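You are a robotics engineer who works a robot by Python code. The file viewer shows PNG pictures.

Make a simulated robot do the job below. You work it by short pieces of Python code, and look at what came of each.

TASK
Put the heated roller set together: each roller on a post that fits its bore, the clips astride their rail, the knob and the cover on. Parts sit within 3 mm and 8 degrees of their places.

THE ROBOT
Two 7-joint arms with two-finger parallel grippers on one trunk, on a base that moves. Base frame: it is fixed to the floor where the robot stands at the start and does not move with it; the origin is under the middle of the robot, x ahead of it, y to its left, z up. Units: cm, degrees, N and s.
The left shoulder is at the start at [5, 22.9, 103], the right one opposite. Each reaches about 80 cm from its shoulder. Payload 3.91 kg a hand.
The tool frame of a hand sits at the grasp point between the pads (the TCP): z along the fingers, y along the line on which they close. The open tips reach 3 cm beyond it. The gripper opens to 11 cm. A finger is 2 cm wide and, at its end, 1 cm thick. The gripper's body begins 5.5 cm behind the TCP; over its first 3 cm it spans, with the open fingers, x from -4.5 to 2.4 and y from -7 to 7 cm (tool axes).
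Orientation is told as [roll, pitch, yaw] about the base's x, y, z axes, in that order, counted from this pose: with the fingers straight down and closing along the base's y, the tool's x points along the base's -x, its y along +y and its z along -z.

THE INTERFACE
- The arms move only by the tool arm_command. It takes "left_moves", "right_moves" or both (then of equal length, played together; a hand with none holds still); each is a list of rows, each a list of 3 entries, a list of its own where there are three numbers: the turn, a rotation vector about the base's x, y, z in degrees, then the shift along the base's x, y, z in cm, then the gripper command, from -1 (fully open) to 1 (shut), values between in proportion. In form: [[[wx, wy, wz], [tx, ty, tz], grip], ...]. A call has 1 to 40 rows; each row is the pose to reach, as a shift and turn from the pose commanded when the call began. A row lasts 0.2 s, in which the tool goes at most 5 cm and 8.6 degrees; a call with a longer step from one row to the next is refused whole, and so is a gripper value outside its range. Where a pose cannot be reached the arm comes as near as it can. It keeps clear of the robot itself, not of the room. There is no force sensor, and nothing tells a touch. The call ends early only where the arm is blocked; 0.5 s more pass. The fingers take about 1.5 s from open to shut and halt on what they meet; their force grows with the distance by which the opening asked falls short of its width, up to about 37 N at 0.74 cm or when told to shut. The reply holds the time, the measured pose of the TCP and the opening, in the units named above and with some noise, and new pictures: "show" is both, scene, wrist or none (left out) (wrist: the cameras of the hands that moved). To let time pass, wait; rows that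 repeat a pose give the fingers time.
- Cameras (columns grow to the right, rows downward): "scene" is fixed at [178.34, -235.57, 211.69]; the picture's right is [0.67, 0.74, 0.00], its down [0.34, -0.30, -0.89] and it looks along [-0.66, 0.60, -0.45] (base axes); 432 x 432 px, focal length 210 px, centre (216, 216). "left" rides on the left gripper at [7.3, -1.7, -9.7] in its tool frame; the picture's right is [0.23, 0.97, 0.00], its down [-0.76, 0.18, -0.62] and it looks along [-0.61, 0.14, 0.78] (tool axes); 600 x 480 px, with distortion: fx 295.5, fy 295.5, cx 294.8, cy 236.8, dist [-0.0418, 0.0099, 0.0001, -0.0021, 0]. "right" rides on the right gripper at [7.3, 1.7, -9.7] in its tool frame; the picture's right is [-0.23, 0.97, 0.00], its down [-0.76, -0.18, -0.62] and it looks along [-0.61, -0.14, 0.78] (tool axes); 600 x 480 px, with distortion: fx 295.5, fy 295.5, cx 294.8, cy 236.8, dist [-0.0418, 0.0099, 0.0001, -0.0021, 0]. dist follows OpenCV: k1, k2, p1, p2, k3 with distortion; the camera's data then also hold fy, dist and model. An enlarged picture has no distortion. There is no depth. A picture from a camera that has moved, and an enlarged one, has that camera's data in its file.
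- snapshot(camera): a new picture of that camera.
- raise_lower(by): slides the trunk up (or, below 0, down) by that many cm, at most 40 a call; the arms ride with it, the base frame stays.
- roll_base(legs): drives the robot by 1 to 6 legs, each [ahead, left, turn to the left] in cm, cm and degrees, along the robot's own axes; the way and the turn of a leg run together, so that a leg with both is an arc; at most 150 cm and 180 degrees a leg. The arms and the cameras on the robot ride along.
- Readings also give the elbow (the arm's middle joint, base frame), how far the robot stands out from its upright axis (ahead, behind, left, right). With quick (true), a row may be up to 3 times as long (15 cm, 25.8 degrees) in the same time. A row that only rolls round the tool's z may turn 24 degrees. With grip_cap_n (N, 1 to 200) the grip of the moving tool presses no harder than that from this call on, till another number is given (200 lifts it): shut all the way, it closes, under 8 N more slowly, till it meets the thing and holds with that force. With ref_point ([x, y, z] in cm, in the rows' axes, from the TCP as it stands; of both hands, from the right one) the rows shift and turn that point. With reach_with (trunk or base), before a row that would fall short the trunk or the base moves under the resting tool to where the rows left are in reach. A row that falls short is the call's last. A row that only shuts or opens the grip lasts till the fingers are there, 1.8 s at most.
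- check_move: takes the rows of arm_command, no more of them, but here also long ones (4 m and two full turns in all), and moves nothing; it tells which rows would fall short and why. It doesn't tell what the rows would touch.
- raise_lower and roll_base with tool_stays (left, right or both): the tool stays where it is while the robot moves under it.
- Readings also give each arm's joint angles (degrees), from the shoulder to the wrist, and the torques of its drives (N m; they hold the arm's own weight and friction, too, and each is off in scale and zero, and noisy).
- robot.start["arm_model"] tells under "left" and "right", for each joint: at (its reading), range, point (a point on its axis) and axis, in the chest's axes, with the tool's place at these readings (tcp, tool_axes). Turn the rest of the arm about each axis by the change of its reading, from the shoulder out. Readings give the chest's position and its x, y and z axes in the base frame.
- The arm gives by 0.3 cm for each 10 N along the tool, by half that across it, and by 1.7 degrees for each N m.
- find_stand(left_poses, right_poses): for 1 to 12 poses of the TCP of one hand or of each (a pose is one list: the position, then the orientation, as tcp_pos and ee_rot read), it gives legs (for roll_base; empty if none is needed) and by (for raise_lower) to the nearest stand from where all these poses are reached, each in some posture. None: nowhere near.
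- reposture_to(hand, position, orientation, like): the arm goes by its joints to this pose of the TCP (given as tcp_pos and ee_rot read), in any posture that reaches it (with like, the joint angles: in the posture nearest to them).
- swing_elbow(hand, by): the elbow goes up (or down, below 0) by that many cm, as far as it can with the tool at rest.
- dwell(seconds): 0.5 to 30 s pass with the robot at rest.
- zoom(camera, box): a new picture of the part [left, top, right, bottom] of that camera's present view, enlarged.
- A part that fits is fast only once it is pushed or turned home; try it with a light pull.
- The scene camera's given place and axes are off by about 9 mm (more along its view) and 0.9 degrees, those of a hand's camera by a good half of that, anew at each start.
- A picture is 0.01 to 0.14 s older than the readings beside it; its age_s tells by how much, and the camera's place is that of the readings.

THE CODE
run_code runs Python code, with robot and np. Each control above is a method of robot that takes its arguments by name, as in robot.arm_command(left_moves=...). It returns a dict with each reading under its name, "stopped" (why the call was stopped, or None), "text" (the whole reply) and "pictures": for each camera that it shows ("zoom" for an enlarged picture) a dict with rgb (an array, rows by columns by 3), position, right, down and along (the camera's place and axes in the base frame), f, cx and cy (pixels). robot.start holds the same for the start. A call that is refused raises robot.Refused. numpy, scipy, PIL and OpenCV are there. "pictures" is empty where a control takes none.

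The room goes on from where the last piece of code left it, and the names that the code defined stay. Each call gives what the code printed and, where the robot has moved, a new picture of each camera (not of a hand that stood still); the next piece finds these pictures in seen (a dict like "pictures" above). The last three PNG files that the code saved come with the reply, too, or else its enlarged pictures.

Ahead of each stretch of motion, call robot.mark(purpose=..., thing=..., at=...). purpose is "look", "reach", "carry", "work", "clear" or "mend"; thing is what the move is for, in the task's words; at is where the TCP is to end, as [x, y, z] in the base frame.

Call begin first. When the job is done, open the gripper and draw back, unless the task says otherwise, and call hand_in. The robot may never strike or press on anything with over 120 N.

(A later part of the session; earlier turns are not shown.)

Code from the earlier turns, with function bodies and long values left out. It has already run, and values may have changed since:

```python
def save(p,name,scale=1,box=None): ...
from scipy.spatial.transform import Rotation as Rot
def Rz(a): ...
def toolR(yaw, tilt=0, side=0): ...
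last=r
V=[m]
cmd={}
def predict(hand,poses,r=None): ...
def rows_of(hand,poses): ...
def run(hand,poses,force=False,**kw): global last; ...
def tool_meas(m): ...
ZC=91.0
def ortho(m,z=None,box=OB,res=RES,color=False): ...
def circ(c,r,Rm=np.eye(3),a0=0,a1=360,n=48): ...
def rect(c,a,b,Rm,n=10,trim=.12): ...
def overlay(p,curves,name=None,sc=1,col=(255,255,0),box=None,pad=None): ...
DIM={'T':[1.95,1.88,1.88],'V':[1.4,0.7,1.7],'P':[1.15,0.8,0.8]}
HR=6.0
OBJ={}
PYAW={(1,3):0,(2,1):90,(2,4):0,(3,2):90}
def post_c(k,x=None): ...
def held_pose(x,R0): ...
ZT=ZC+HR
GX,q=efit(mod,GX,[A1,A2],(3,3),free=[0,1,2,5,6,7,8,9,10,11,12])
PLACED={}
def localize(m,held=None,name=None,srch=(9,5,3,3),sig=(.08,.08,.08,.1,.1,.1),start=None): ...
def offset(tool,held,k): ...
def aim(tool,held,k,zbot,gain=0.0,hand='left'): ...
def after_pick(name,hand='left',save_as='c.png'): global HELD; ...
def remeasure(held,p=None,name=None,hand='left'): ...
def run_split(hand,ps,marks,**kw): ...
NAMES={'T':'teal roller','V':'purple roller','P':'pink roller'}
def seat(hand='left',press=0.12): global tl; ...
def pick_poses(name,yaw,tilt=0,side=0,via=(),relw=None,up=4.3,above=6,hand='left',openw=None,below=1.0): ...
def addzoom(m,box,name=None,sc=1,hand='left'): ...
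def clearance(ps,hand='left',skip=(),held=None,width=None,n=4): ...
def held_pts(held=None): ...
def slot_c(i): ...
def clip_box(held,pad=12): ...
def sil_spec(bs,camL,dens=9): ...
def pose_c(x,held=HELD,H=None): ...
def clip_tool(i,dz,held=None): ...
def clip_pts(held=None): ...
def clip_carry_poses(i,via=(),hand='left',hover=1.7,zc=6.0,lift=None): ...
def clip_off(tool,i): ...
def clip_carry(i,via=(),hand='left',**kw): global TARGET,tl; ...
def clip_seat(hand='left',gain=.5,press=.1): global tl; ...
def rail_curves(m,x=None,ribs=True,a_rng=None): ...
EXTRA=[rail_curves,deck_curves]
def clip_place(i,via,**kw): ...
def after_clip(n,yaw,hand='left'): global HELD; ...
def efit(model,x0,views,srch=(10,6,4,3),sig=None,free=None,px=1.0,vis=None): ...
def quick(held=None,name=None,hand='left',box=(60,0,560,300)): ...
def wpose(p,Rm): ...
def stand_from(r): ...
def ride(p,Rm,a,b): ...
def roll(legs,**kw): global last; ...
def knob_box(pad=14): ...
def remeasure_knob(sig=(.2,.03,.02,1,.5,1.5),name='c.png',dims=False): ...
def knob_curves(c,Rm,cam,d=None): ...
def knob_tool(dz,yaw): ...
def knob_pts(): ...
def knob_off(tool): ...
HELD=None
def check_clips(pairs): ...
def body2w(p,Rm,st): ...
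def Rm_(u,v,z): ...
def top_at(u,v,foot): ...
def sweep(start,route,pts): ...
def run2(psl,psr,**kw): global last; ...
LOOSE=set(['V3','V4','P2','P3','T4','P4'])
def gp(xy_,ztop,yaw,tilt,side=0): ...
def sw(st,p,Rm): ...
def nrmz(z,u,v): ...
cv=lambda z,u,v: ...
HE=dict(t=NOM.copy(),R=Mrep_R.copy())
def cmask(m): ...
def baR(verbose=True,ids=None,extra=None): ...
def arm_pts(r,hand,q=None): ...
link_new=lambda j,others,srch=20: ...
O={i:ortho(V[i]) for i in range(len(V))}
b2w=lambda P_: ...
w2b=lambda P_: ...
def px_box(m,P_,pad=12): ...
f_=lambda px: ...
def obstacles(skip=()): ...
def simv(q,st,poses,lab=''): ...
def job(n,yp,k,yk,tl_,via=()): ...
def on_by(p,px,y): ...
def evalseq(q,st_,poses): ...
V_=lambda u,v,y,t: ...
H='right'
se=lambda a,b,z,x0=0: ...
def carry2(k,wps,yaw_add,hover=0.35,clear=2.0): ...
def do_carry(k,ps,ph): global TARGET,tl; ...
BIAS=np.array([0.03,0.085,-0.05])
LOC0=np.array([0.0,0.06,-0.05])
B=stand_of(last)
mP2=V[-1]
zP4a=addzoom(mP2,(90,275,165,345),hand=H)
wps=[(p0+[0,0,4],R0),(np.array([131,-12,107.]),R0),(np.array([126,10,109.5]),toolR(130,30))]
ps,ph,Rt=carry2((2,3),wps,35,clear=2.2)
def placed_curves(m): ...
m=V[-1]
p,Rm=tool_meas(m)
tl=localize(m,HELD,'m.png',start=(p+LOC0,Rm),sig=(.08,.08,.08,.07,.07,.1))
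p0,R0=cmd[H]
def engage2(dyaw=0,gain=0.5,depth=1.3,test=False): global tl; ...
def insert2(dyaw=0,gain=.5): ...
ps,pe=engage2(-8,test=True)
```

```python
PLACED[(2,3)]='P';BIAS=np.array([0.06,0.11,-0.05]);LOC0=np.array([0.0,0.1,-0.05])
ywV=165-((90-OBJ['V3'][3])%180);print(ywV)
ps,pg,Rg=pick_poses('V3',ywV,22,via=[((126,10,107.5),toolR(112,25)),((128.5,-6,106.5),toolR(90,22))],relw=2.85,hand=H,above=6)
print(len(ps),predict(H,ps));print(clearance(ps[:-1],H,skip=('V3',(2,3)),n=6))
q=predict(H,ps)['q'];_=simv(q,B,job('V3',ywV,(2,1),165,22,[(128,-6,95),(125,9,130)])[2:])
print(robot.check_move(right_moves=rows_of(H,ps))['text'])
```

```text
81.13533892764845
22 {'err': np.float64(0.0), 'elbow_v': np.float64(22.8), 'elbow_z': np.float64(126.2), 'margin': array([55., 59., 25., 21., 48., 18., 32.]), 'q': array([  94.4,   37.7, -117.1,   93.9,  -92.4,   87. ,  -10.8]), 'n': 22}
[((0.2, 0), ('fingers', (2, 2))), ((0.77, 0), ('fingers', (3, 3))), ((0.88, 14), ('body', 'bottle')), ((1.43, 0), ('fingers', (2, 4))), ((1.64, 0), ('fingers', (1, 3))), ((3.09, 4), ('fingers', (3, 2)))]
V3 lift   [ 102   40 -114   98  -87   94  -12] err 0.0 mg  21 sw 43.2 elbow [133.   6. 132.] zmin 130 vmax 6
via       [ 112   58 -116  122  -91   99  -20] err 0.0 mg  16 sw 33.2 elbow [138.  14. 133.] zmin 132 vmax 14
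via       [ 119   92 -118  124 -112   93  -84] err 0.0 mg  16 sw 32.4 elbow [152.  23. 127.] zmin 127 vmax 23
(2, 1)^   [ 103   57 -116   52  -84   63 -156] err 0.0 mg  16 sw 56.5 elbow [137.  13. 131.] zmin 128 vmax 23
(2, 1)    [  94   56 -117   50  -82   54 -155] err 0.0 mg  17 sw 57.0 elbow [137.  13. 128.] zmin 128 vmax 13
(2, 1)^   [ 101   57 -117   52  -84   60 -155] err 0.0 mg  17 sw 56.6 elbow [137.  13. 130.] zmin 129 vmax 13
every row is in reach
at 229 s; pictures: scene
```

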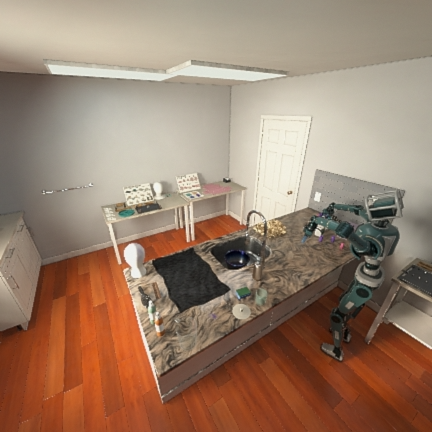

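```python
ywV=169-((90-OBJ['V3'][3])%180)
ps,pg,Rg=pick_poses('V3',ywV,22,via=[((126.5,10,107.5),toolR(115,25)),((129,-6,106.5),toolR(94,22)),((126.5,-13.5,105.5),toolR(ywV,22))],relw=2.85,hand=H,above=5.5)
cl=clearance(ps[:-1],H,skip=('V3',(2,3)),n=6);print(len(ps),predict(H,ps),cl)
print(clearance(ps[:-1],H,skip=[k for k in obstacles() if k!='V3'],n=2))
assert min([v[0] for v,k in cl if k[1]=='bottle']+[9])>2
run_split(H,ps,[(0,'clear',NAMES['P']),(1,'reach',NAMES['V'])])
LOOSE.discard('V3');after_pick('V3',H)
```

```text
23 {'err': np.float64(0.01), 'elbow_v': np.float64(23.0), 'elbow_z': np.float64(126.2), 'margin': array([55., 57., 25., 19., 47., 18., 32.]), 'q': array([  94.5,   38. , -117.2,   95.2,  -94. ,   86.7,  -13.4]), 'n': 23} [((0.2, 0), ('fingers', (2, 2))), ((0.77, 0), ('fingers', (3, 3))), ((1.43, 0), ('fingers', (2, 4))), ((1.64, 0), ('fingers', (1, 3))), ((2.96, 15), ('body', 'bottle')), ((3.07, 4), ('fingers', (3, 2)))]
[((0.75, 21), ('fingers', 'V3')), ((6.1, 21), ('body', 'V3'))]
t 229.2 rows 1 tcp [100.62  24.39 102.36] dp [ 0.07 -0.02 -0.03] dw [-0.1  0.1  0.1] grip 2.8 q [89.1, 56.3, -115.1, 37.4, -88.8, 49.3, -140.1] elbow [137.  13. 126.] stopped None
t 234.7 rows 22 tcp [121.45 -13.62  98.19] dp [-0.03 -0.03 -0.13] dw [0.2 0.1 0.1] grip 2.89 q [95.0, 37.7, -117.9, 95.4, -93.6, 86.3, -13.2] elbow [132.   4. 129.] stopped None
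expected [-0.451 -0.039  1.135]
held [-0.521 -0.003  1.037  0.064 -0.117  0.216] {'med': 0.28, 'inl': 0.96}
top in room [121.56 -12.7   97.56] lean [0.13 0.21]
at 235 s; pictures: scene, right, c.png
```

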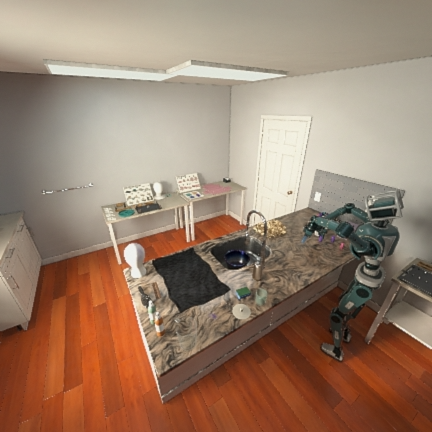

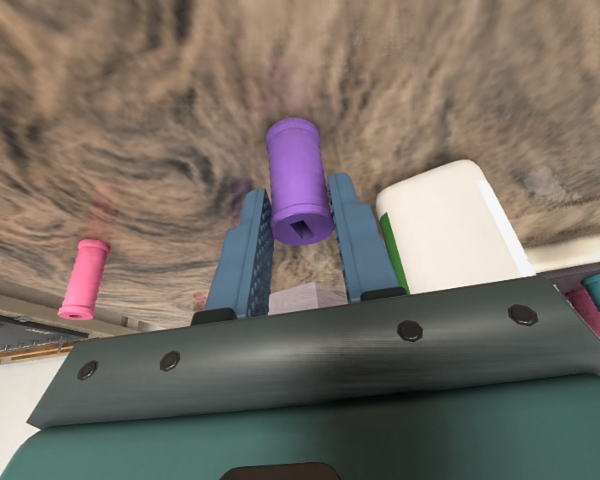

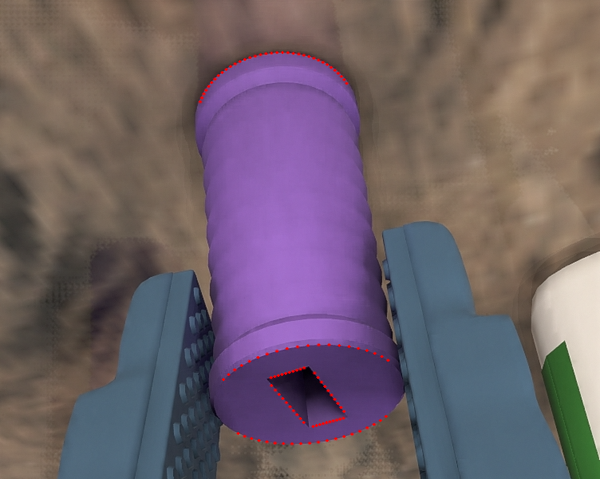

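```python
p0,R0=cmd[H]
wps=[(p0+[0,0,4],R0),(np.array([127,-13.5,106.]),R0),(np.array([129,-5,107.5]),toolR(100,22)),(np.array([125.5,10,109.]),toolR(135,22))]
ps,ph,Rt=carry2((2,1),wps,0,clear=2.0);cl=clearance(ps,H,held=held_pts(HELD),width=2.9,skip=('counter',),n=7)
print(ph,np.degrees(np.arctan2(-Rt[1,0],-Rt[0,0])),len(ps),predict(H,ps+[(ph-[0,0,5.5],Rt,1.)]),cl)
keep=cmd[H];cmd[H]=(ph,Rt);print(clearance([(ph+BIAS-[0,0,5.45],Rt,1.)],H,width=3.7,skip=((2,1),)));cmd[H]=keep
assert min([v[0] for v,k in cl if k[1]!=(2,1)])>1.2
do_carry((2,1),ps,ph)
```

```text
[100.72358303  13.64951485 107.86665499] 169.20062760021165 21 {'err': np.float64(0.01), 'elbow_v': np.float64(23.6), 'elbow_z': np.float64(126.5), 'margin': array([50., 54., 25., 17., 50., 19., 12.]), 'q': array([  94.7,   56.4, -118. ,   50.6,  -79.8,   52.1, -160.3]), 'n': 22} [((0.62, 20), ('held', (2, 1))), ((2.08, 12), ('body', 'bottle')), ((2.17, 14), ('held', (3, 1))), ((2.24, 20), ('held', (1, 1))), ((2.41, 20), ('held', (2, 2))), ((2.97, 9), ('held', 'cover')), ((2.98, 4), ('held', 'V4'))]
[((0.7, 0), ('fingers', (2, 2))), ((2.53, 0), ('fingers', (1, 1))), ((3.31, 0), ('fingers', (3, 2))), ((3.51, 0), ('fingers', 'deck'))]
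t 239.4 rows 21 tcp [100.86  13.5  107.78] dp [ 0.14 -0.15 -0.09] dw [ 0.  -0.1  0.1] grip 2.89 q [99.6, 58.6, -113.9, 53.4, -84.2, 59.5, -159.7] elbow [138.  14. 130.] stopped None
loc [-0.085 -0.076  0.033 -0.066 -0.073 -0.156] {'n': 336, 'med': 0.4, 'inl': 0.86, 'sd': [0.01, 0.008, 0.012, 0.04, 0.044, 0.036]}
tool-cmd [ 0.105 -0.011 -0.106] [-0.06 -0.13  0.01]
held [-0.509 -0.002  1.042  0.031 -0.144  0.291] {'med': 0.29, 'inl': 0.96}
bottom-post [ 0.076 -0.135  0.283] above deck 5.31 lean [-0.2  0.1] yaw -0.01
at 239 s; pictures: scene, right, m.png, c.png
```

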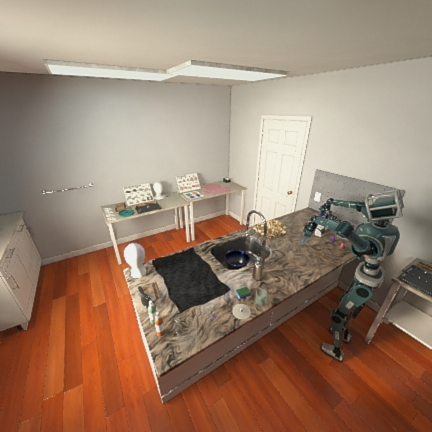

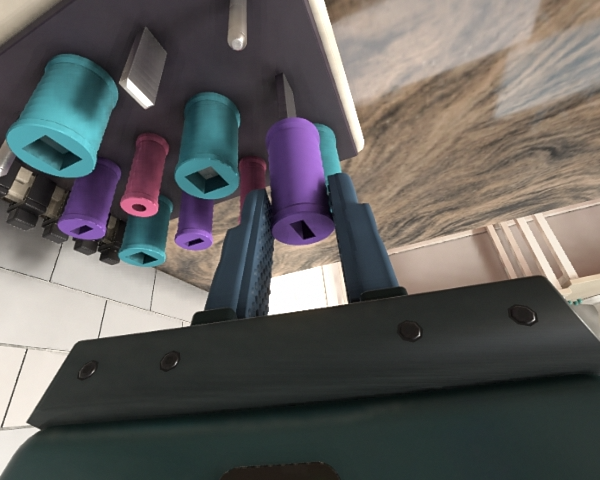

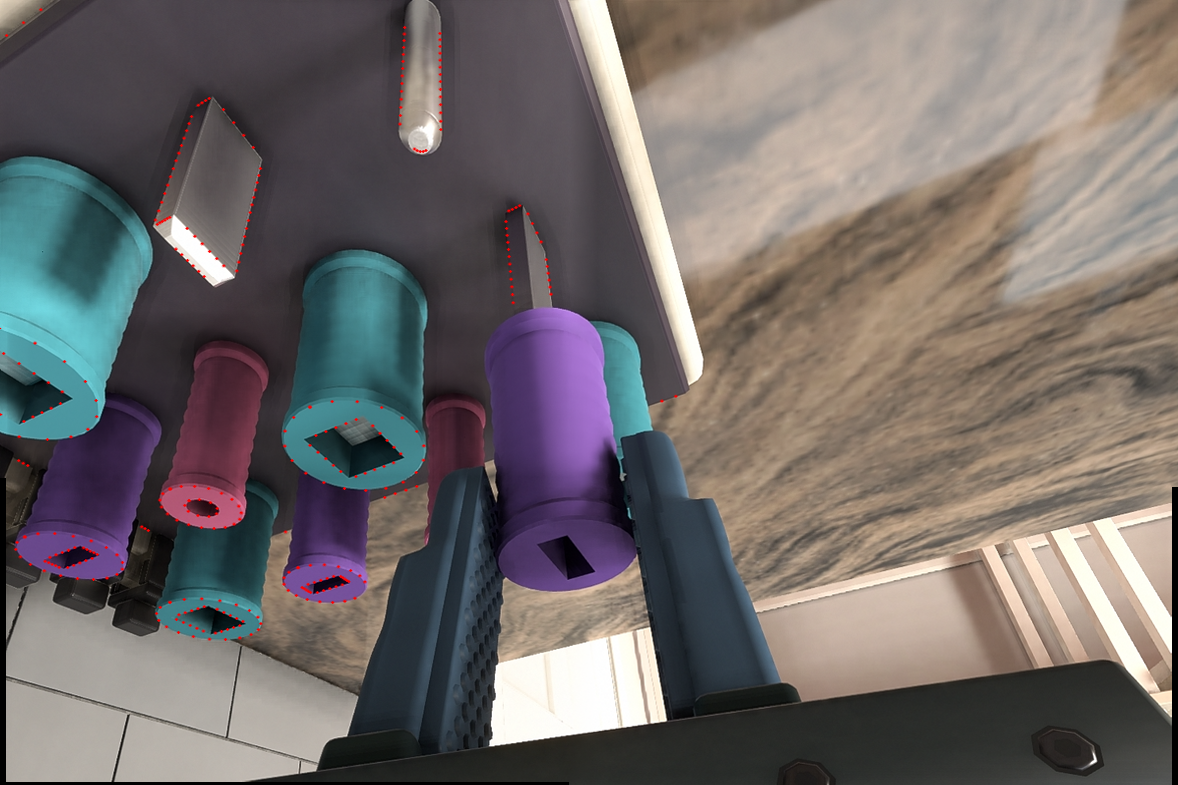

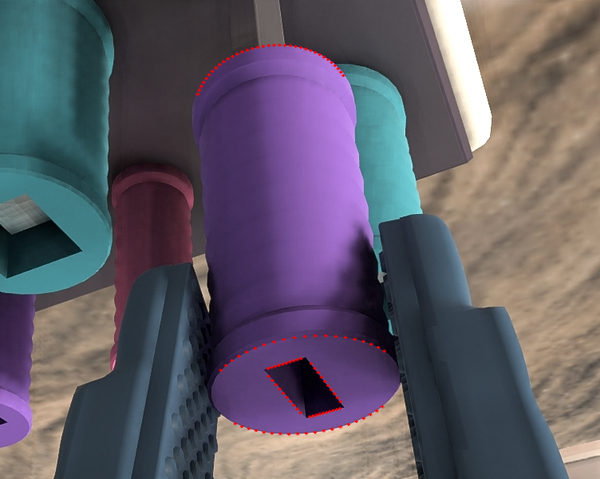

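```python
print(insert2(0,.65))
```

```text
t 240.7 rows 5 tcp [100.8   13.63 106.15] dp [ 0.12 -0.1  -0.11] dw [-0.  -0.1  0.1] grip 2.89 q [97.2, 58.0, -113.6, 52.0, -83.5, 57.6, -160.3] elbow [137.  14. 129.] stopped None
loc [-0.095 -0.039 -0.016 -0.046 -0.076 -0.192] {'n': 309, 'med': 0.39, 'inl': 0.86, 'sd': [0.009, 0.008, 0.012, 0.039, 0.045, 0.037]}
tool-cmd [ 0.002  0.08  -0.157] [-0.12 -0.22 -0.05]
held [-0.512 -0.004  1.046  0.048 -0.149  0.32 ] {'med': 0.29, 'inl': 0.97}
bottom-post [-0.061  0.037 -1.377] above deck 3.65 lean [-0.25  0.12] yaw -0.03
[13.65, -2.11, 5.25, -2.02, -0.01, -0.36, -0.05]
bottom-post [-0.061  0.037 -1.377] above deck 3.65 lean [-0.25  0.12] yaw -0.03
t 242.1 rows 6 tcp [100.85  13.84 102.51] dp [0.16 0.11 0.02] dw [-0.  -0.1  0.2] grip 2.89 q [92.2, 57.1, -113.2, 50.6, -82.7, 53.2, -160.5] elbow [137.  13. 128.] stopped None
loc [-0.044 -0.109 -0.016 -0.041 -0.048 -0.224] {'n': 205, 'med': 0.43, 'inl': 0.76, 'sd': [0.009, 0.011, 0.009, 0.037, 0.046, 0.058]}
tool-cmd [ 0.1    0.089 -0.029] [-0.1  -0.13 -0.01]
held [-0.515 -0.002  1.049  0.073 -0.231  0.293] {'med': 0.26, 'inl': 1.0}
bottom-post [ 0.017  0.04  -5.021] above deck 0.01 lean [-0.12  0.18] yaw 0.07
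[12.18, -0.69, 4.39, -1.74, -0.02, -0.34, -0.01]
True
at 242 s; pictures: scene, right, m.png, c.png
```

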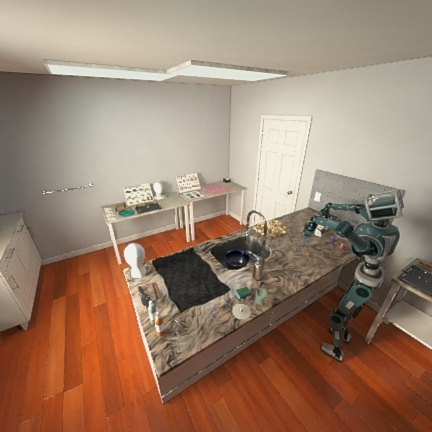

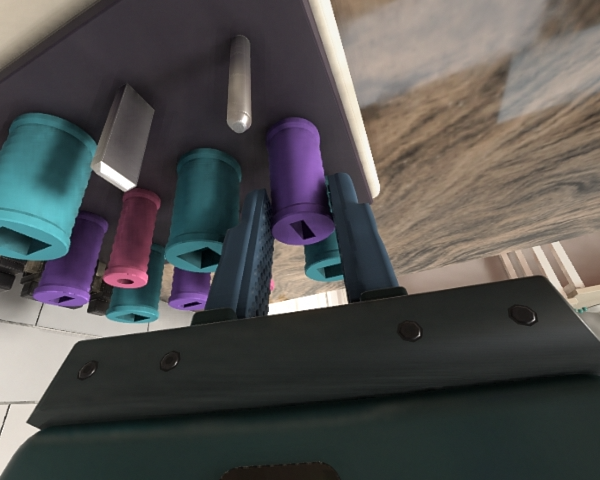

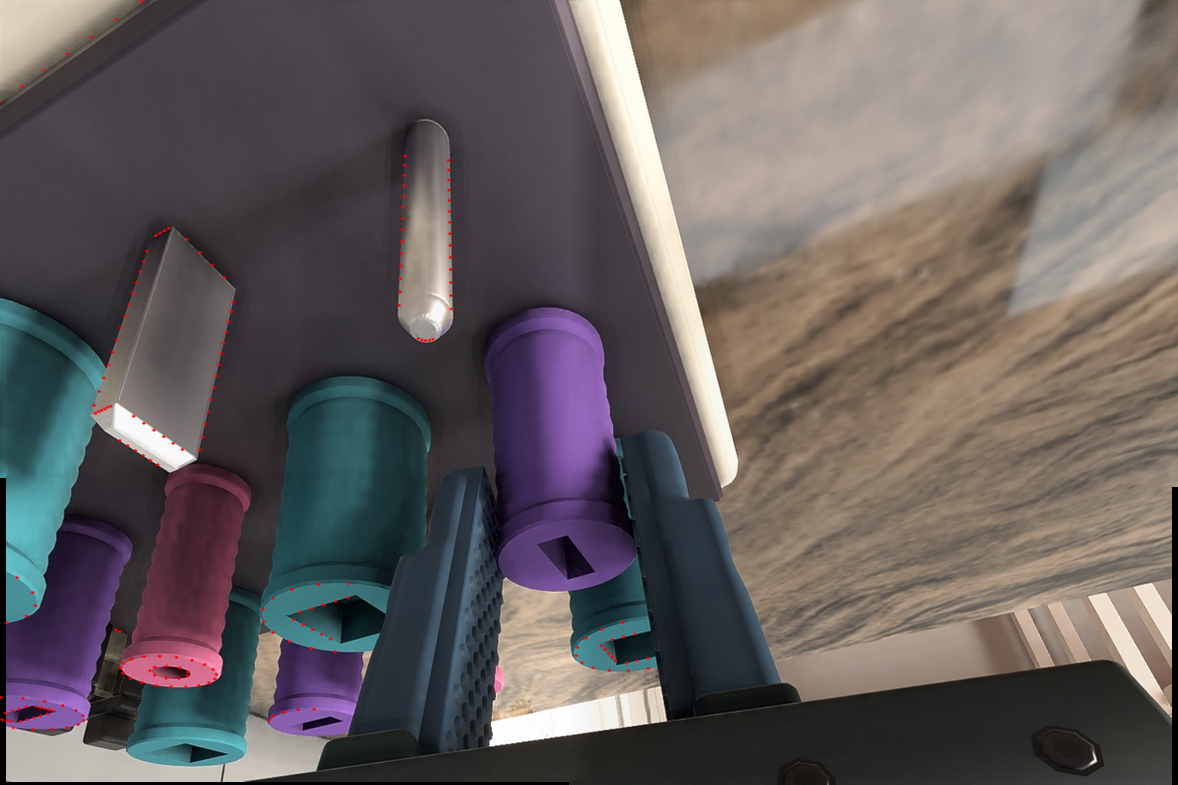

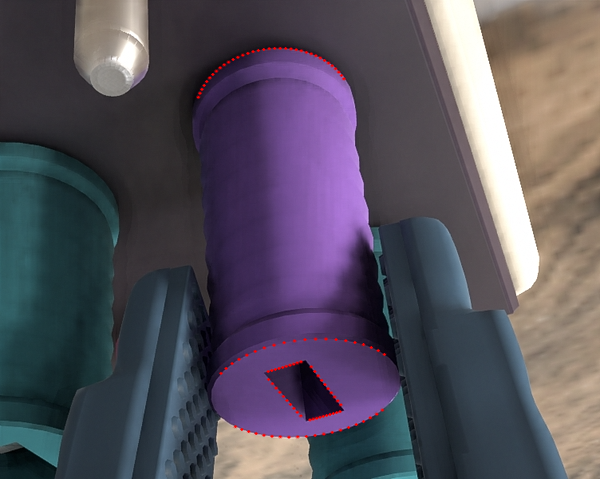

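```python
PLACED[(2,1)]='V';BIAS=np.array([0.06,0.09,-0.08]);LOC0=np.array([-0.04,0.05,-0.05])
OBJ['V4'][:2]=(128.7,-3.17);OBJ['V4'][3]=-68.5
ps,pg,Rg=pick_poses('V4',158,15,via=[((122,11,107.),toolR(161,17))],relw=3.7,hand=H,above=5.5)
cl=clearance(ps[:-1],H,skip=('V4',(2,1)),n=6);print(len(ps),predict(H,ps),cl)
print(clearance(ps[:-1],H,skip=[k for k in obstacles() if k!='V4'],n=2))
q=predict(H,ps)['q'];_=simv(q,B,job('V4',158,(3,2),137,15,[(124,9,145)])[2:])
t_=robot.check_move(right_moves=rows_of(H,ps))['text'];print(t_)
assert min([v[0] for v,k in cl if k[1]=='bottle']+[9])>2 and 'every row' in t_ and cl[0][0][0]>.3
run_split(H,ps,[(0,'clear',NAMES['V']),(1,'reach',NAMES['V'])])
LOOSE.discard('V4');after_pick('V4',H)
```

```text
18 {'err': np.float64(0.01), 'elbow_v': np.float64(23.8), 'elbow_z': np.float64(126.8), 'margin': array([58., 53., 21., 11., 43., 37., 12.]), 'q': array([ 100. ,   76. , -125.5,  129.8, -121.3,   70.2,  -82. ]), 'n': 18} [((0.74, 0), ('fingers', (2, 2))), ((2.28, 9), ('body', 'bottle')), ((2.45, 1), ('fingers', (1, 1))), ((3.07, 4), ('fingers', (3, 1))), ((3.44, 0), ('fingers', (3, 2))), ((3.63, 0), ('fingers', 'deck'))]
[((0.69, 14), ('fingers', 'V4')), ((6.19, 16), ('body', 'V4'))]
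V4 lift   [ 110   81 -120  134 -110   81  -88] err 0.0 mg  10 sw 27.5 elbow [147.  21. 129.] zmin 128 vmax 21
via       [ 117   93 -114  118 -104   89 -105] err 0.0 mg  13 sw 34.8 elbow [153.  24. 127.] zmin 127 vmax 24
(3, 2)^   [ 106   63 -116   54  -88   74 -131] err 0.0 mg  28 sw 56.1 elbow [139.  16. 131.] zmin 127 vmax 23
(3, 2)    [  96   62 -117   52  -86   65 -131] err 0.0 mg  30 sw 56.5 elbow [139.  15. 128.] zmin 128 vmax 16
(3, 2)^   [ 103   63 -116   54  -88   72 -131] err 0.0 mg  30 sw 56.1 elbow [139.  16. 130.] zmin 129 vmax 16
every row is in reach
t 242.7 rows 1 tcp [100.83  13.99 102.42] dp [ 0.14  0.26 -0.07] dw [-0.  -0.1  0.2] grip 3.68 q [92.1, 57.3, -113.2, 50.7, -82.7, 53.1, -160.5] elbow [137.  13. 127.] stopped None
t 247.5 rows 17 tcp [129.07  -3.47  98.34] dp [-0.05 -0.01 -0.08] dw [ 0.  -0.   0.1] grip 2.87 q [96.3, 76.8, -121.2, 130.0, -121.4, 71.4, -82.8] elbow [145.  20. 128.] stopped None
expected [-0.234 -0.161  1.049]
held [-0.195 -0.006  0.898 -2.629 -0.191  0.236] {'med': 0.25, 'inl': 0.95}
top in room [128.71  -3.34  97.58] lean [-0.15  0.26]
at 248 s; pictures: scene, right, c.png
```

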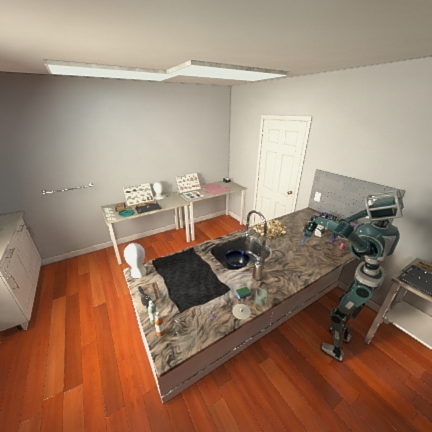

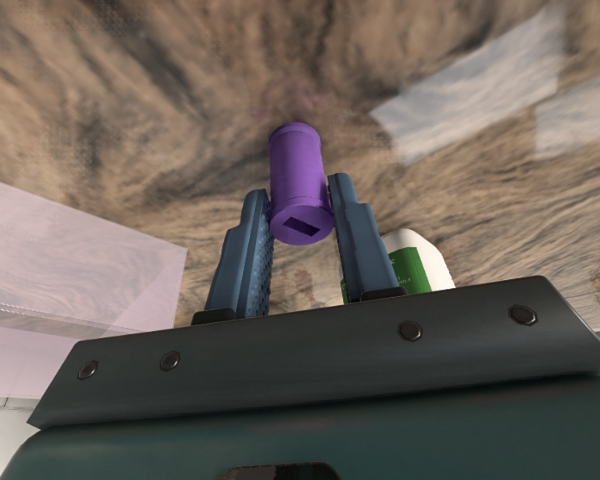

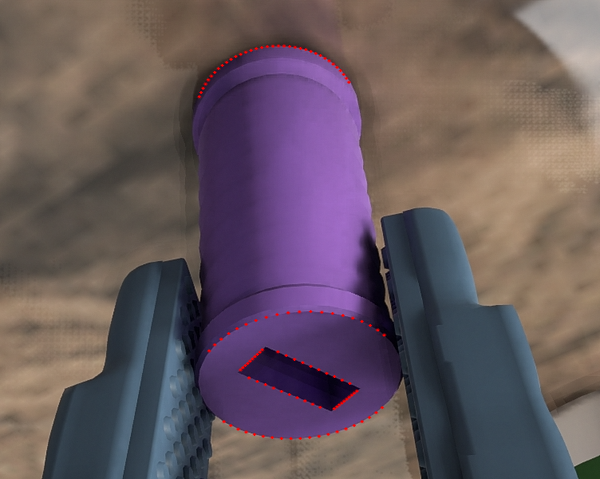

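```python
p0,R0=cmd[H]
wps=[(p0+[0,0,5],R0),(np.array([128,1,108.]),Rz(-4)@R0),(np.array([123,10.5,109.5]),Rz(-10)@R0)]
ps,ph,Rt=carry2((3,2),wps,-180,clear=2.0);cl=clearance(ps,H,held=held_pts(HELD),width=2.9,skip=('counter',),n=7)
print(ph,np.degrees(np.arctan2(-Rt[1,0],-Rt[0,0])),len(ps),predict(H,ps+[(ph-[0,0,5.5],Rt,1.)]),cl)
keep=cmd[H];cmd[H]=(ph,Rt);print(clearance([(ph+BIAS-[0,0,5.45],Rt,1.)],H,width=3.7,skip=((3,2),)));cmd[H]=keep
assert min([v[0] for v,k in cl if k[1]!=(3,2)])>1.2 and min([v[0] for v,k in cl if k[1]=='bottle']+[9])>2
do_carry((3,2),ps,ph)
```

```text
[105.76362269  19.16707699 107.95009767] 139.30353360250567 16 {'err': np.float64(0.01), 'elbow_v': np.float64(23.6), 'elbow_z': np.float64(127.1), 'margin': array([59., 54., 27., 12., 44., 29., 39.]), 'q': array([  93.5,   62. , -112.8,   52.4,  -88.1,   64.9, -132.5]), 'n': 17} [((0.65, 15), ('held', (3, 2))), ((2.24, 15), ('held', (2, 2))), ((2.39, 15), ('held', (3, 3))), ((3.3, 5), ('held', 'cover')), ((3.37, 5), ('body', 'bottle')), ((3.69, 15), ('held', (3, 1))), ((3.82, 15), ('fingers', (3, 3)))]
[((0.81, 0), ('fingers', (3, 3))), ((1.14, 0), ('fingers', (2, 2))), ((2.33, 0), ('fingers', (3, 1))), ((2.87, 0), ('fingers', (2, 1)))]
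t 251.2 rows 16 tcp [105.94  19.27 107.88] dp [ 0.18  0.1  -0.07] dw [-0.1  0.1  0.1] grip 2.87 q [99.4, 64.0, -109.6, 54.9, -91.4, 72.7, -133.0] elbow [140.  16. 129.] stopped None
loc [ 0.066  0.052  0.002 -0.11  -0.018 -0.029] {'n': 311, 'med': 0.51, 'inl': 0.78, 'sd': [0.011, 0.01, 0.011, 0.045, 0.051, 0.035]}
tool-cmd [ 0.175  0.166 -0.073] [-0.22  0.1   0.07]
held [-0.199 -0.005  0.906 -2.505 -0.116  0.314] {'med': 0.26, 'inl': 0.95}
bottom-post [0.109 0.053 0.349] above deck 5.38 lean [-0.01  0.22] yaw 0.18
at 251 s; pictures: scene, right, m.png, c.png
```

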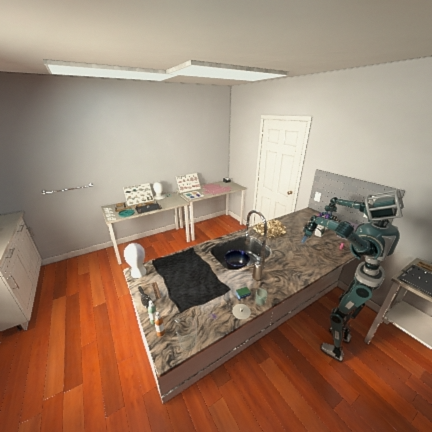

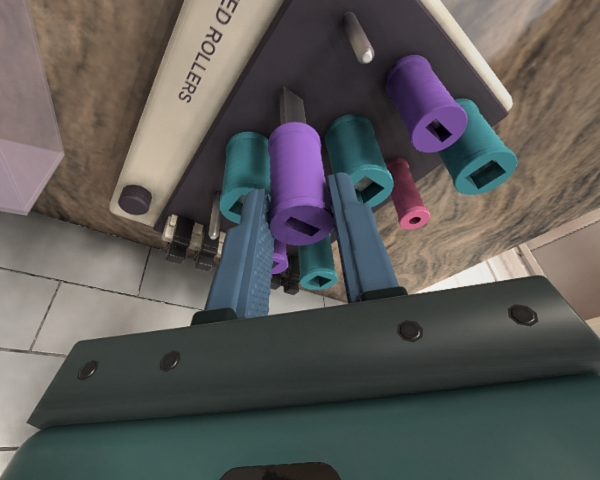

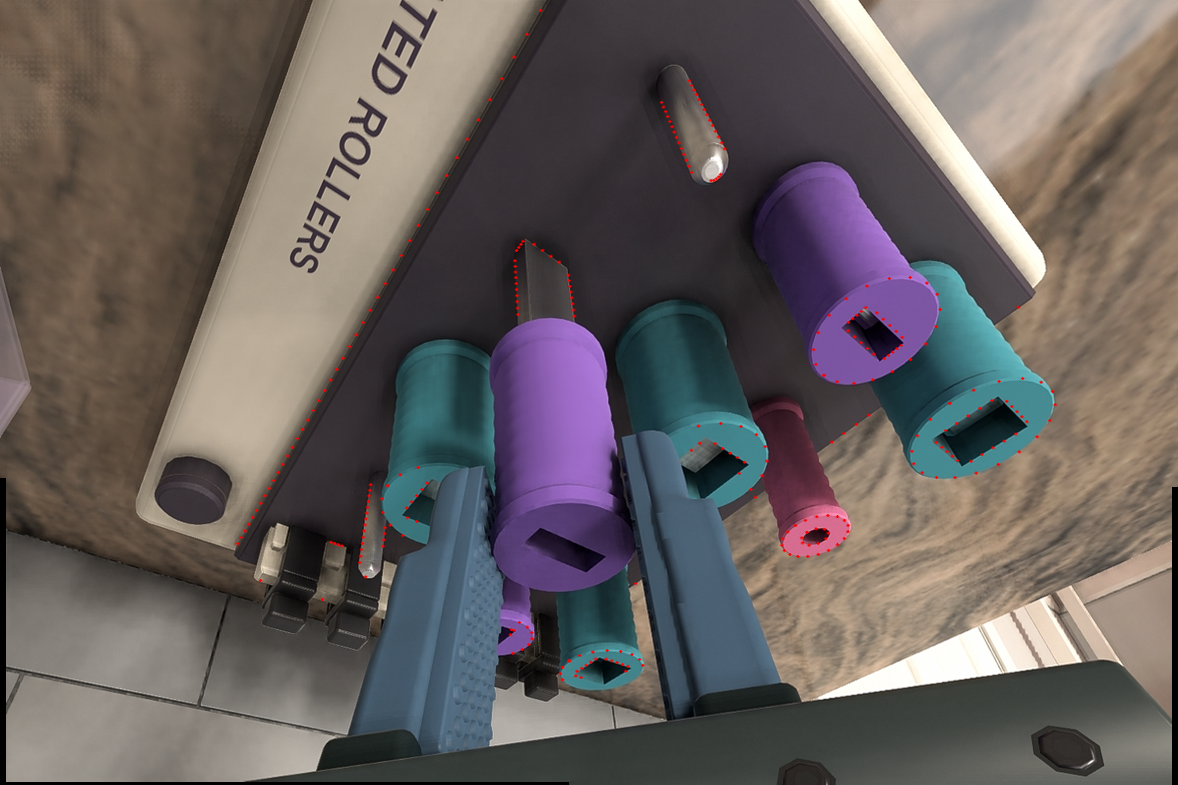

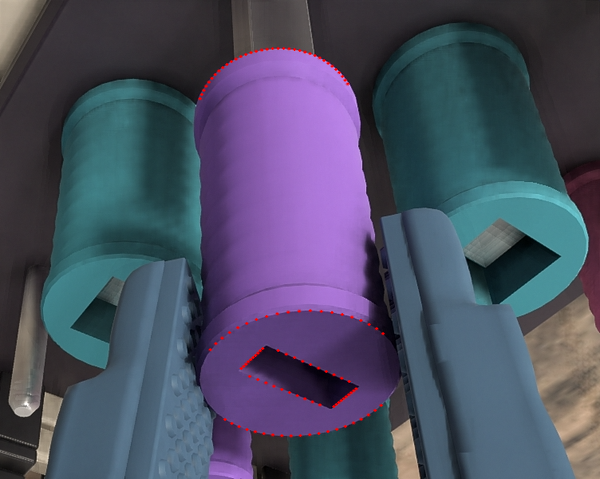

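```python
print(insert2(0,.55))
```

```text
t 252.7 rows 5 tcp [105.74  19.24 106.26] dp [ 0.04  0.12 -0.04] dw [-0.2 -0.1  0.2] grip 2.87 q [97.2, 63.4, -109.6, 54.0, -90.9, 70.8, -132.9] elbow [139.  16. 129.] stopped None
loc [ 0.082 -0.037 -0.033 -0.064 -0.002 -0.039] {'n': 281, 'med': 0.53, 'inl': 0.73, 'sd': [0.01, 0.008, 0.01, 0.043, 0.054, 0.034]}
tool-cmd [ 0.092  0.106 -0.019] [-0.19 -0.06  0.13]
held [-0.2   -0.006  0.907 -2.526 -0.11   0.318] {'med': 0.26, 'inl': 0.96}
bottom-post [-0.025 -0.048 -1.245] above deck 3.78 lean [-0.07  0.19] yaw 0.11
[12.31, -1.47, 5.11, -0.88, -0.2, -0.47, 0.01]
bottom-post [-0.025 -0.048 -1.245] above deck 3.78 lean [-0.07  0.19] yaw 0.11
t 254.0 rows 6 tcp [105.65  19.27 102.54] dp [-0.06  0.14  0.14] dw [-0.1 -0.   0. ] grip 2.87 q [92.0, 62.5, -109.5, 52.6, -89.8, 65.9, -132.6] elbow [139.  15. 128.] stopped None
loc [ 0.13  -0.012  0.079 -0.03  -0.026  0.055] {'n': 176, 'med': 0.37, 'inl': 0.72, 'sd': [0.006, 0.007, 0.009, 0.046, 0.045, 0.036]}
tool-cmd [0.108 0.104 0.117] [-0.14  0.    0.17]
held [-0.203 -0.006  0.911 -2.544 -0.132  0.334] {'med': 0.25, 'inl': 0.96}
bottom-post [-0.019 -0.044 -5.015] above deck 0.01 lean [-0.    0.17] yaw 0.14
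[10.3, -0.93, 4.57, -1.23, 0.05, -0.21, -0.04]
True
at 254 s; pictures: scene, right, m.png, c.png
```

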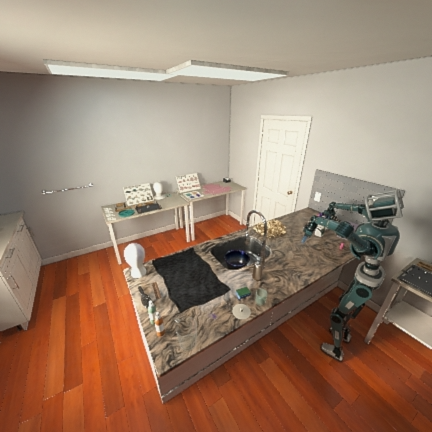

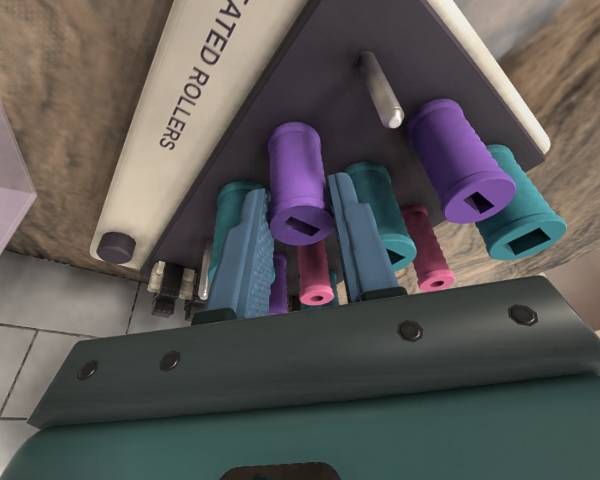

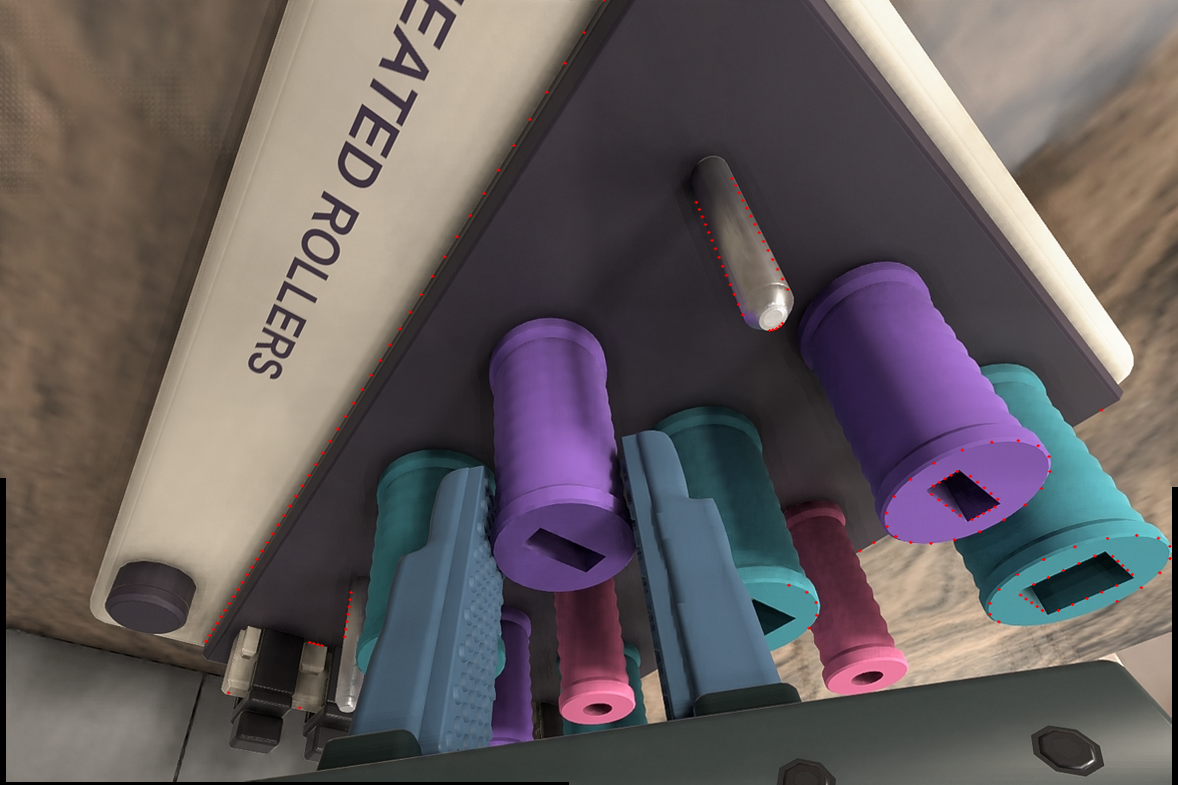

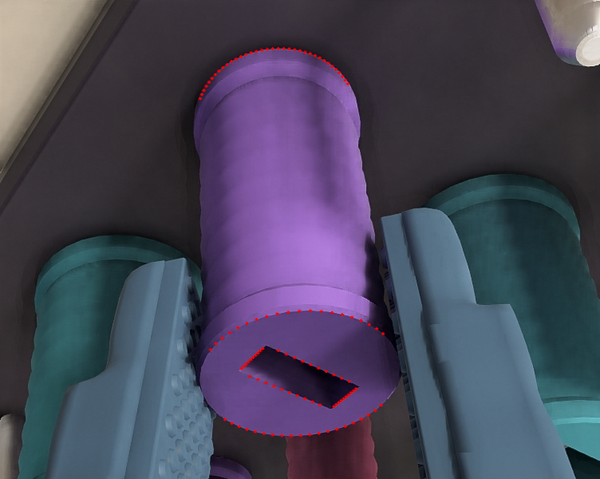

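```python
PLACED[(3,2)]='V';BIAS=np.array([0.08,0.1,-0.06]);LOC0=np.array([0.02,0.04,-0.05])
for yw,tl_ in((50,20),(65,20),(75,22),(60,15)):
    ps,pg,Rg=pick_poses('P3',yw,tl_,via=[((127,8,107.),toolR(yw+40,tl_))],relw=3.7,hand=H,above=5.5)
    print(yw,tl_,len(ps),predict(H,ps),clearance(ps[:-1],H,skip=('P3',(3,2)),n=4),robot.check_move(right_moves=rows_of(H,ps))['text'])
    q=predict(H,ps)['q'];_=simv(q,B,job('P3',yw,(3,1),150,tl_,[(127,7,yw+40)])[2:5])
```

```text
50 20 21 {'err': np.float64(0.01), 'elbow_v': np.float64(22.0), 'elbow_z': np.float64(126.6), 'margin': array([64., 63., 31.,  9., 58., 14., 40.]), 'q': array([  90.4,   60.3, -116.2,  132. ,  -95.4,   86.8,   36.6]), 'n': 21} [((0.9, 0), ('fingers', (3, 3))), ((0.95, 6), ('camera', 'bottle')), ((1.09, 1), ('fingers', (2, 2))), ((2.29, 0), ('fingers', (3, 1)))] every row is in reach
P3 lift   [ 100   64 -110  136  -84   95   36] err 0.0 mg   8 sw 26.5 elbow [139.  16. 129.] zmin 128 vmax 16
via       [ 109   82 -109  119 -101  103  -41] err 0.0 mg  10 sw 34.6 elbow [148.  22. 129.] zmin 129 vmax 22
(3, 1)^   [ 103   67 -109   71  -98   72 -130] err 0.0 mg  14 sw 52.1 elbow [141.  17. 130.] zmin 129 vmax 21
65 20 20 {'err': np.float64(0.01), 'elbow_v': np.float64(22.6), 'elbow_z': np.float64(126.4), 'margin': array([64., 60., 31.,  6., 55., 15., 40.]), 'q': array([  89.8,   58.2, -116.4,  134.3,  -99.9,   89.1,   27.1]), 'n': 20} [((0.9, 0), ('fingers', (3, 3))), ((1.09, 1), ('fingers', (2, 2))), ((2.08, 5), ('camera', 'bottle')), ((2.29, 0), ('fingers', (3, 1)))] every row is in reach
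P3 lift   [  99   61 -110  139  -87   97   26] err 0.0 mg   5 sw 25.3 elbow [139.  15. 129.] zmin 128 vmax 15
via       [ 109   85 -109  123 -105  101  -55] err 0.0 mg   7 sw 32.8 elbow [149.  22. 128.] zmin 128 vmax 22
(3, 1)^   [ 103   67 -109   71  -98   72 -130] err 0.0 mg  18 sw 52.1 elbow [141.  17. 130.] zmin 128 vmax 22
75 22 20 {'err': np.float64(0.01), 'elbow_v': np.float64(22.9), 'elbow_z': np.float64(126.1), 'margin': array([64., 58., 31.,  5., 51., 15., 40.]), 'q': array([  88.8,   55.6, -116.3,  135.1, -102.4,   92.1,   21.3]), 'n': 20} [((0.9, 0), ('fingers', (3, 3))), ((1.09, 1), ('fingers', (2, 2))), ((2.29, 0), ('fingers', (3, 1))), ((2.45, 7), ('body', 'bottle'))] every row is in reach
P3 lift   [  98   59 -110  140  -90   99   20] err 0.0 mg   4 sw 24.7 elbow [138.  14. 129.] zmin 128 vmax 14
via       [ 109   87 -109  126 -109   99  -64] err 0.0 mg   5 sw 31.3 elbow [150.  23. 128.] zmin 128 vmax 23
(3, 1)^   [ 104   68 -109   73 -100   71 -128] err 0.0 mg  19 sw 51.4 elbow [141.  17. 130.] zmin 128 vmax 22
60 15 20 {'err': np.float64(0.01), 'elbow_v': np.float64(22.7), 'elbow_z': np.float64(126.7), 'margin': array([64., 59., 30.,  5., 60., 19., 40.]), 'q': array([  91.1,   62.9, -117.3,  136.4, -101.7,   84.8,   29.3]), 'n': 20} [((0.9, 0), ('fingers', (3, 3))), ((1.09, 1), ('fingers', (2, 2))), ((1.92, 5), ('camera', 'bottle')), ((2.29, 0), ('fingers', (3, 1)))] every row is in reach
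P3 lift   [ 101   66 -111  141  -89   93   28] err 0.0 mg   3 sw 24.4 elbow [141.  17. 129.] zmin 128 vmax 17
via       [ 110   86 -108  120 -100   99  -53] err 0.0 mg   6 sw 34.1 elbow [150.  22. 128.] zmin 128 vmax 22
(3, 1)^   [ 103   64 -108   64  -93   75 -135] err 0.0 mg  18 sw 53.8 elbow [140.  16. 130.] zmin 128 vmax 22
at 254 s; pictures: scene
```

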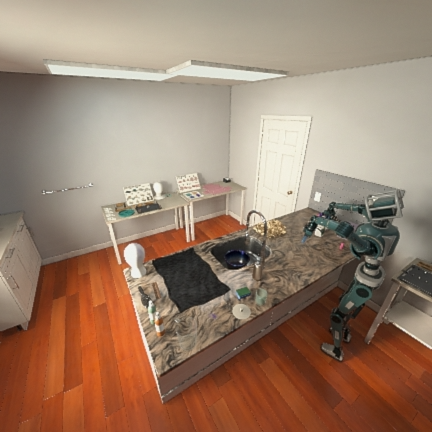

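```python
ps,pg,Rg=pick_poses('P3',56,20,via=[((122,15,107.),toolR(128,17)),((135,5,106.5),toolR(88,20))],relw=3.7,hand=H,above=5.5)
cl=clearance(ps[:-1],H,skip=('P3',(3,2)),n=7);print(len(ps),predict(H,ps),cl)
print(clearance(ps[:-1],H,skip=[k for k in obstacles() if k!='P3'],n=2))
t_=robot.check_move(right_moves=rows_of(H,ps))['text'];print(t_)
assert min([v[0] for v,k in cl if k[1]=='bottle']+[9])>2.5 and 'every row' in t_ and cl[0][0][0]>.3
run_split(H,ps,[(0,'clear',NAMES['V']),(1,'reach',NAMES['P'])])
LOOSE.discard('P3');after_pick('P3',H)
```

```text
22 {'err': np.float64(0.01), 'elbow_v': np.float64(23.7), 'elbow_z': np.float64(126.6), 'margin': array([64., 53., 30.,  7., 54., 12., 40.]), 'q': array([  90.4,   59.3, -116.6,  132.8,  -97. ,   87.6,   32.8]), 'n': 22} [((0.9, 0), ('fingers', (3, 3))), ((1.09, 1), ('fingers', (2, 2))), ((2.29, 0), ('fingers', (3, 1))), ((2.69, 0), ('fingers', (2, 1))), ((3.53, 0), ('fingers', 'deck')), ((3.75, 20), ('fingers', 'counter')), ((4.28, 0), ('fingers', 'base'))]
[((0.79, 19), ('fingers', 'P3')), ((6.26, 20), ('body', 'P3'))]
every row is in reach
t 254.6 rows 1 tcp [105.8   19.12 102.3 ] dp [ 0.09 -0.   -0.1 ] dw [-0.1 -0.   0.1] grip 3.7 q [91.8, 62.5, -109.5, 52.7, -89.8, 65.6, -132.5] elbow [139.  15. 127.] stopped None
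t 260.2 rows 21 tcp [140.13  -8.55  98.42] dp [ 0.14 -0.    0.07] dw [ 0.  -0.3  0.1] grip 2.13 q [93.0, 58.9, -118.8, 133.2, -95.9, 86.8, 32.9] elbow [138.  14. 127.] stopped None
expected [-0.339  0.048  1.196]
held [-0.326 -0.003  1.078  0.     0.083  0.185] {'med': 0.16, 'inl': 0.98}
top in room [140.47  -7.95  97.55] lean [0.04 0.2 ]
at 260 s; pictures: scene, right, c.png
```

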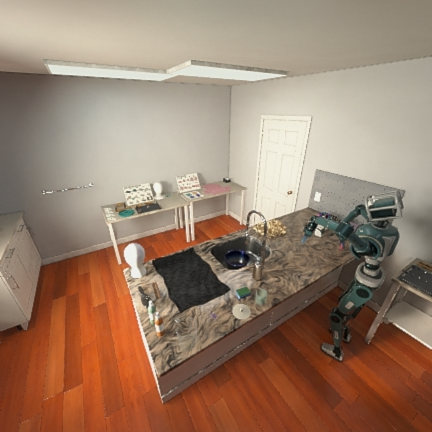

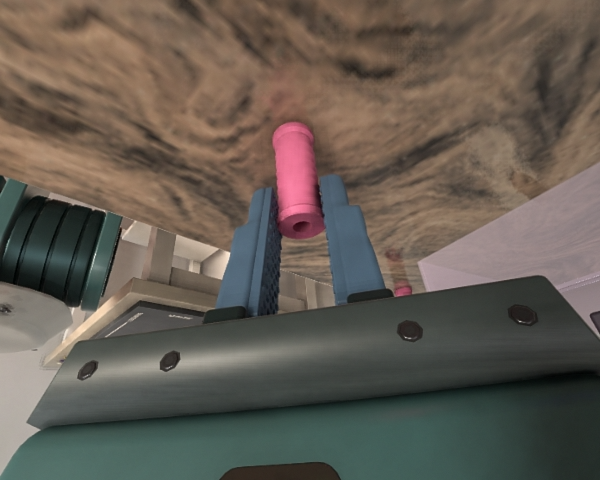

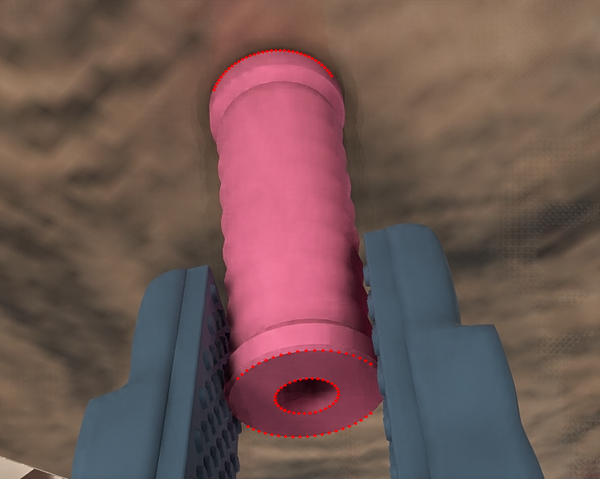

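```python
mP3=V[-1];zP4b=addzoom(mP3,(365,245,445,309),hand=H)
for m_ in(mP2,mP3):
    j=m_['id'];O[j]=ortho(m_);_=link_new(j,[54,55]+([mP2['id']] if m_ is mP3 else []),srch=14)
keepHE=dict(HE);baR(ids=[54,55,56,mP2['id'],mP3['id']]);newHE=dict(HE);print(np.degrees(Rot.from_matrix(newHE['R']@keepHE['R'].T).as_rotvec()),newHE['t']-keepHE['t'])
cands=lambda c:[circ(np.array([c[0],c[1],z]),1.095) for z in(ZC,ZC+.55,ZT-.55,ZT)]
save(np.hstack([overlay(zP4a,cands((148.8,21.4))),overlay(zP4b,cands((148.8,21.4)))]),'z.png',1.3)
```

```text
54 60 189 [-0.182  0.016] [0.055 0.064]
55 60 28 [-0.014  0.001] [0.054 0.018]
54 72 208 [-0.251  0.082] [0.065 0.081]
55 72 93 [-0.005 -0.034] [0.03  0.037]
60 72 81 [ 0.011 -0.048] [0.034 0.035]
HE t [ 7.677  1.393 -9.743] rot [-0.19 -0.41 -0.47] sd [0.017 0.015 0.02  0.036 0.036 0.04 ]
finger res [ 0.9 -1.3  0.9 -0.1  0.  -0.3 -0.3  0.5] match rms [0.5  0.15 1.24 0.45 0.32 0.68 0.62 0.45 1.43 0.08 0.11 0.13 0.21 0.35
 0.17 0.18 0.17 0.19 0.2  0.59 0.15 0.17 0.27 0.33 0.29 0.18 0.81 0.38
 0.21 0.21 0.3  0.29 0.69 0.15 0.46 1.16 0.62 0.76 0.6 ]
pose corr [[-0.26 -0.08  0.18  0.04  0.02  0.05]
 [ 0.07 -0.12  0.11 -0.08  0.08  0.01]
 [ 0.07 -0.02  0.    0.07 -0.02 -0.08]
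 [ 0.17 -0.08 -0.04  0.   -0.02  0.01]
 [ 0.26 -0.04 -0.07 -0.   -0.03  0.01]]
[-0.06459903 -0.00406214 -0.11893144] [-0.00087129 -0.04116167 -0.00118442]
at 260 s; pictures: z.png
```

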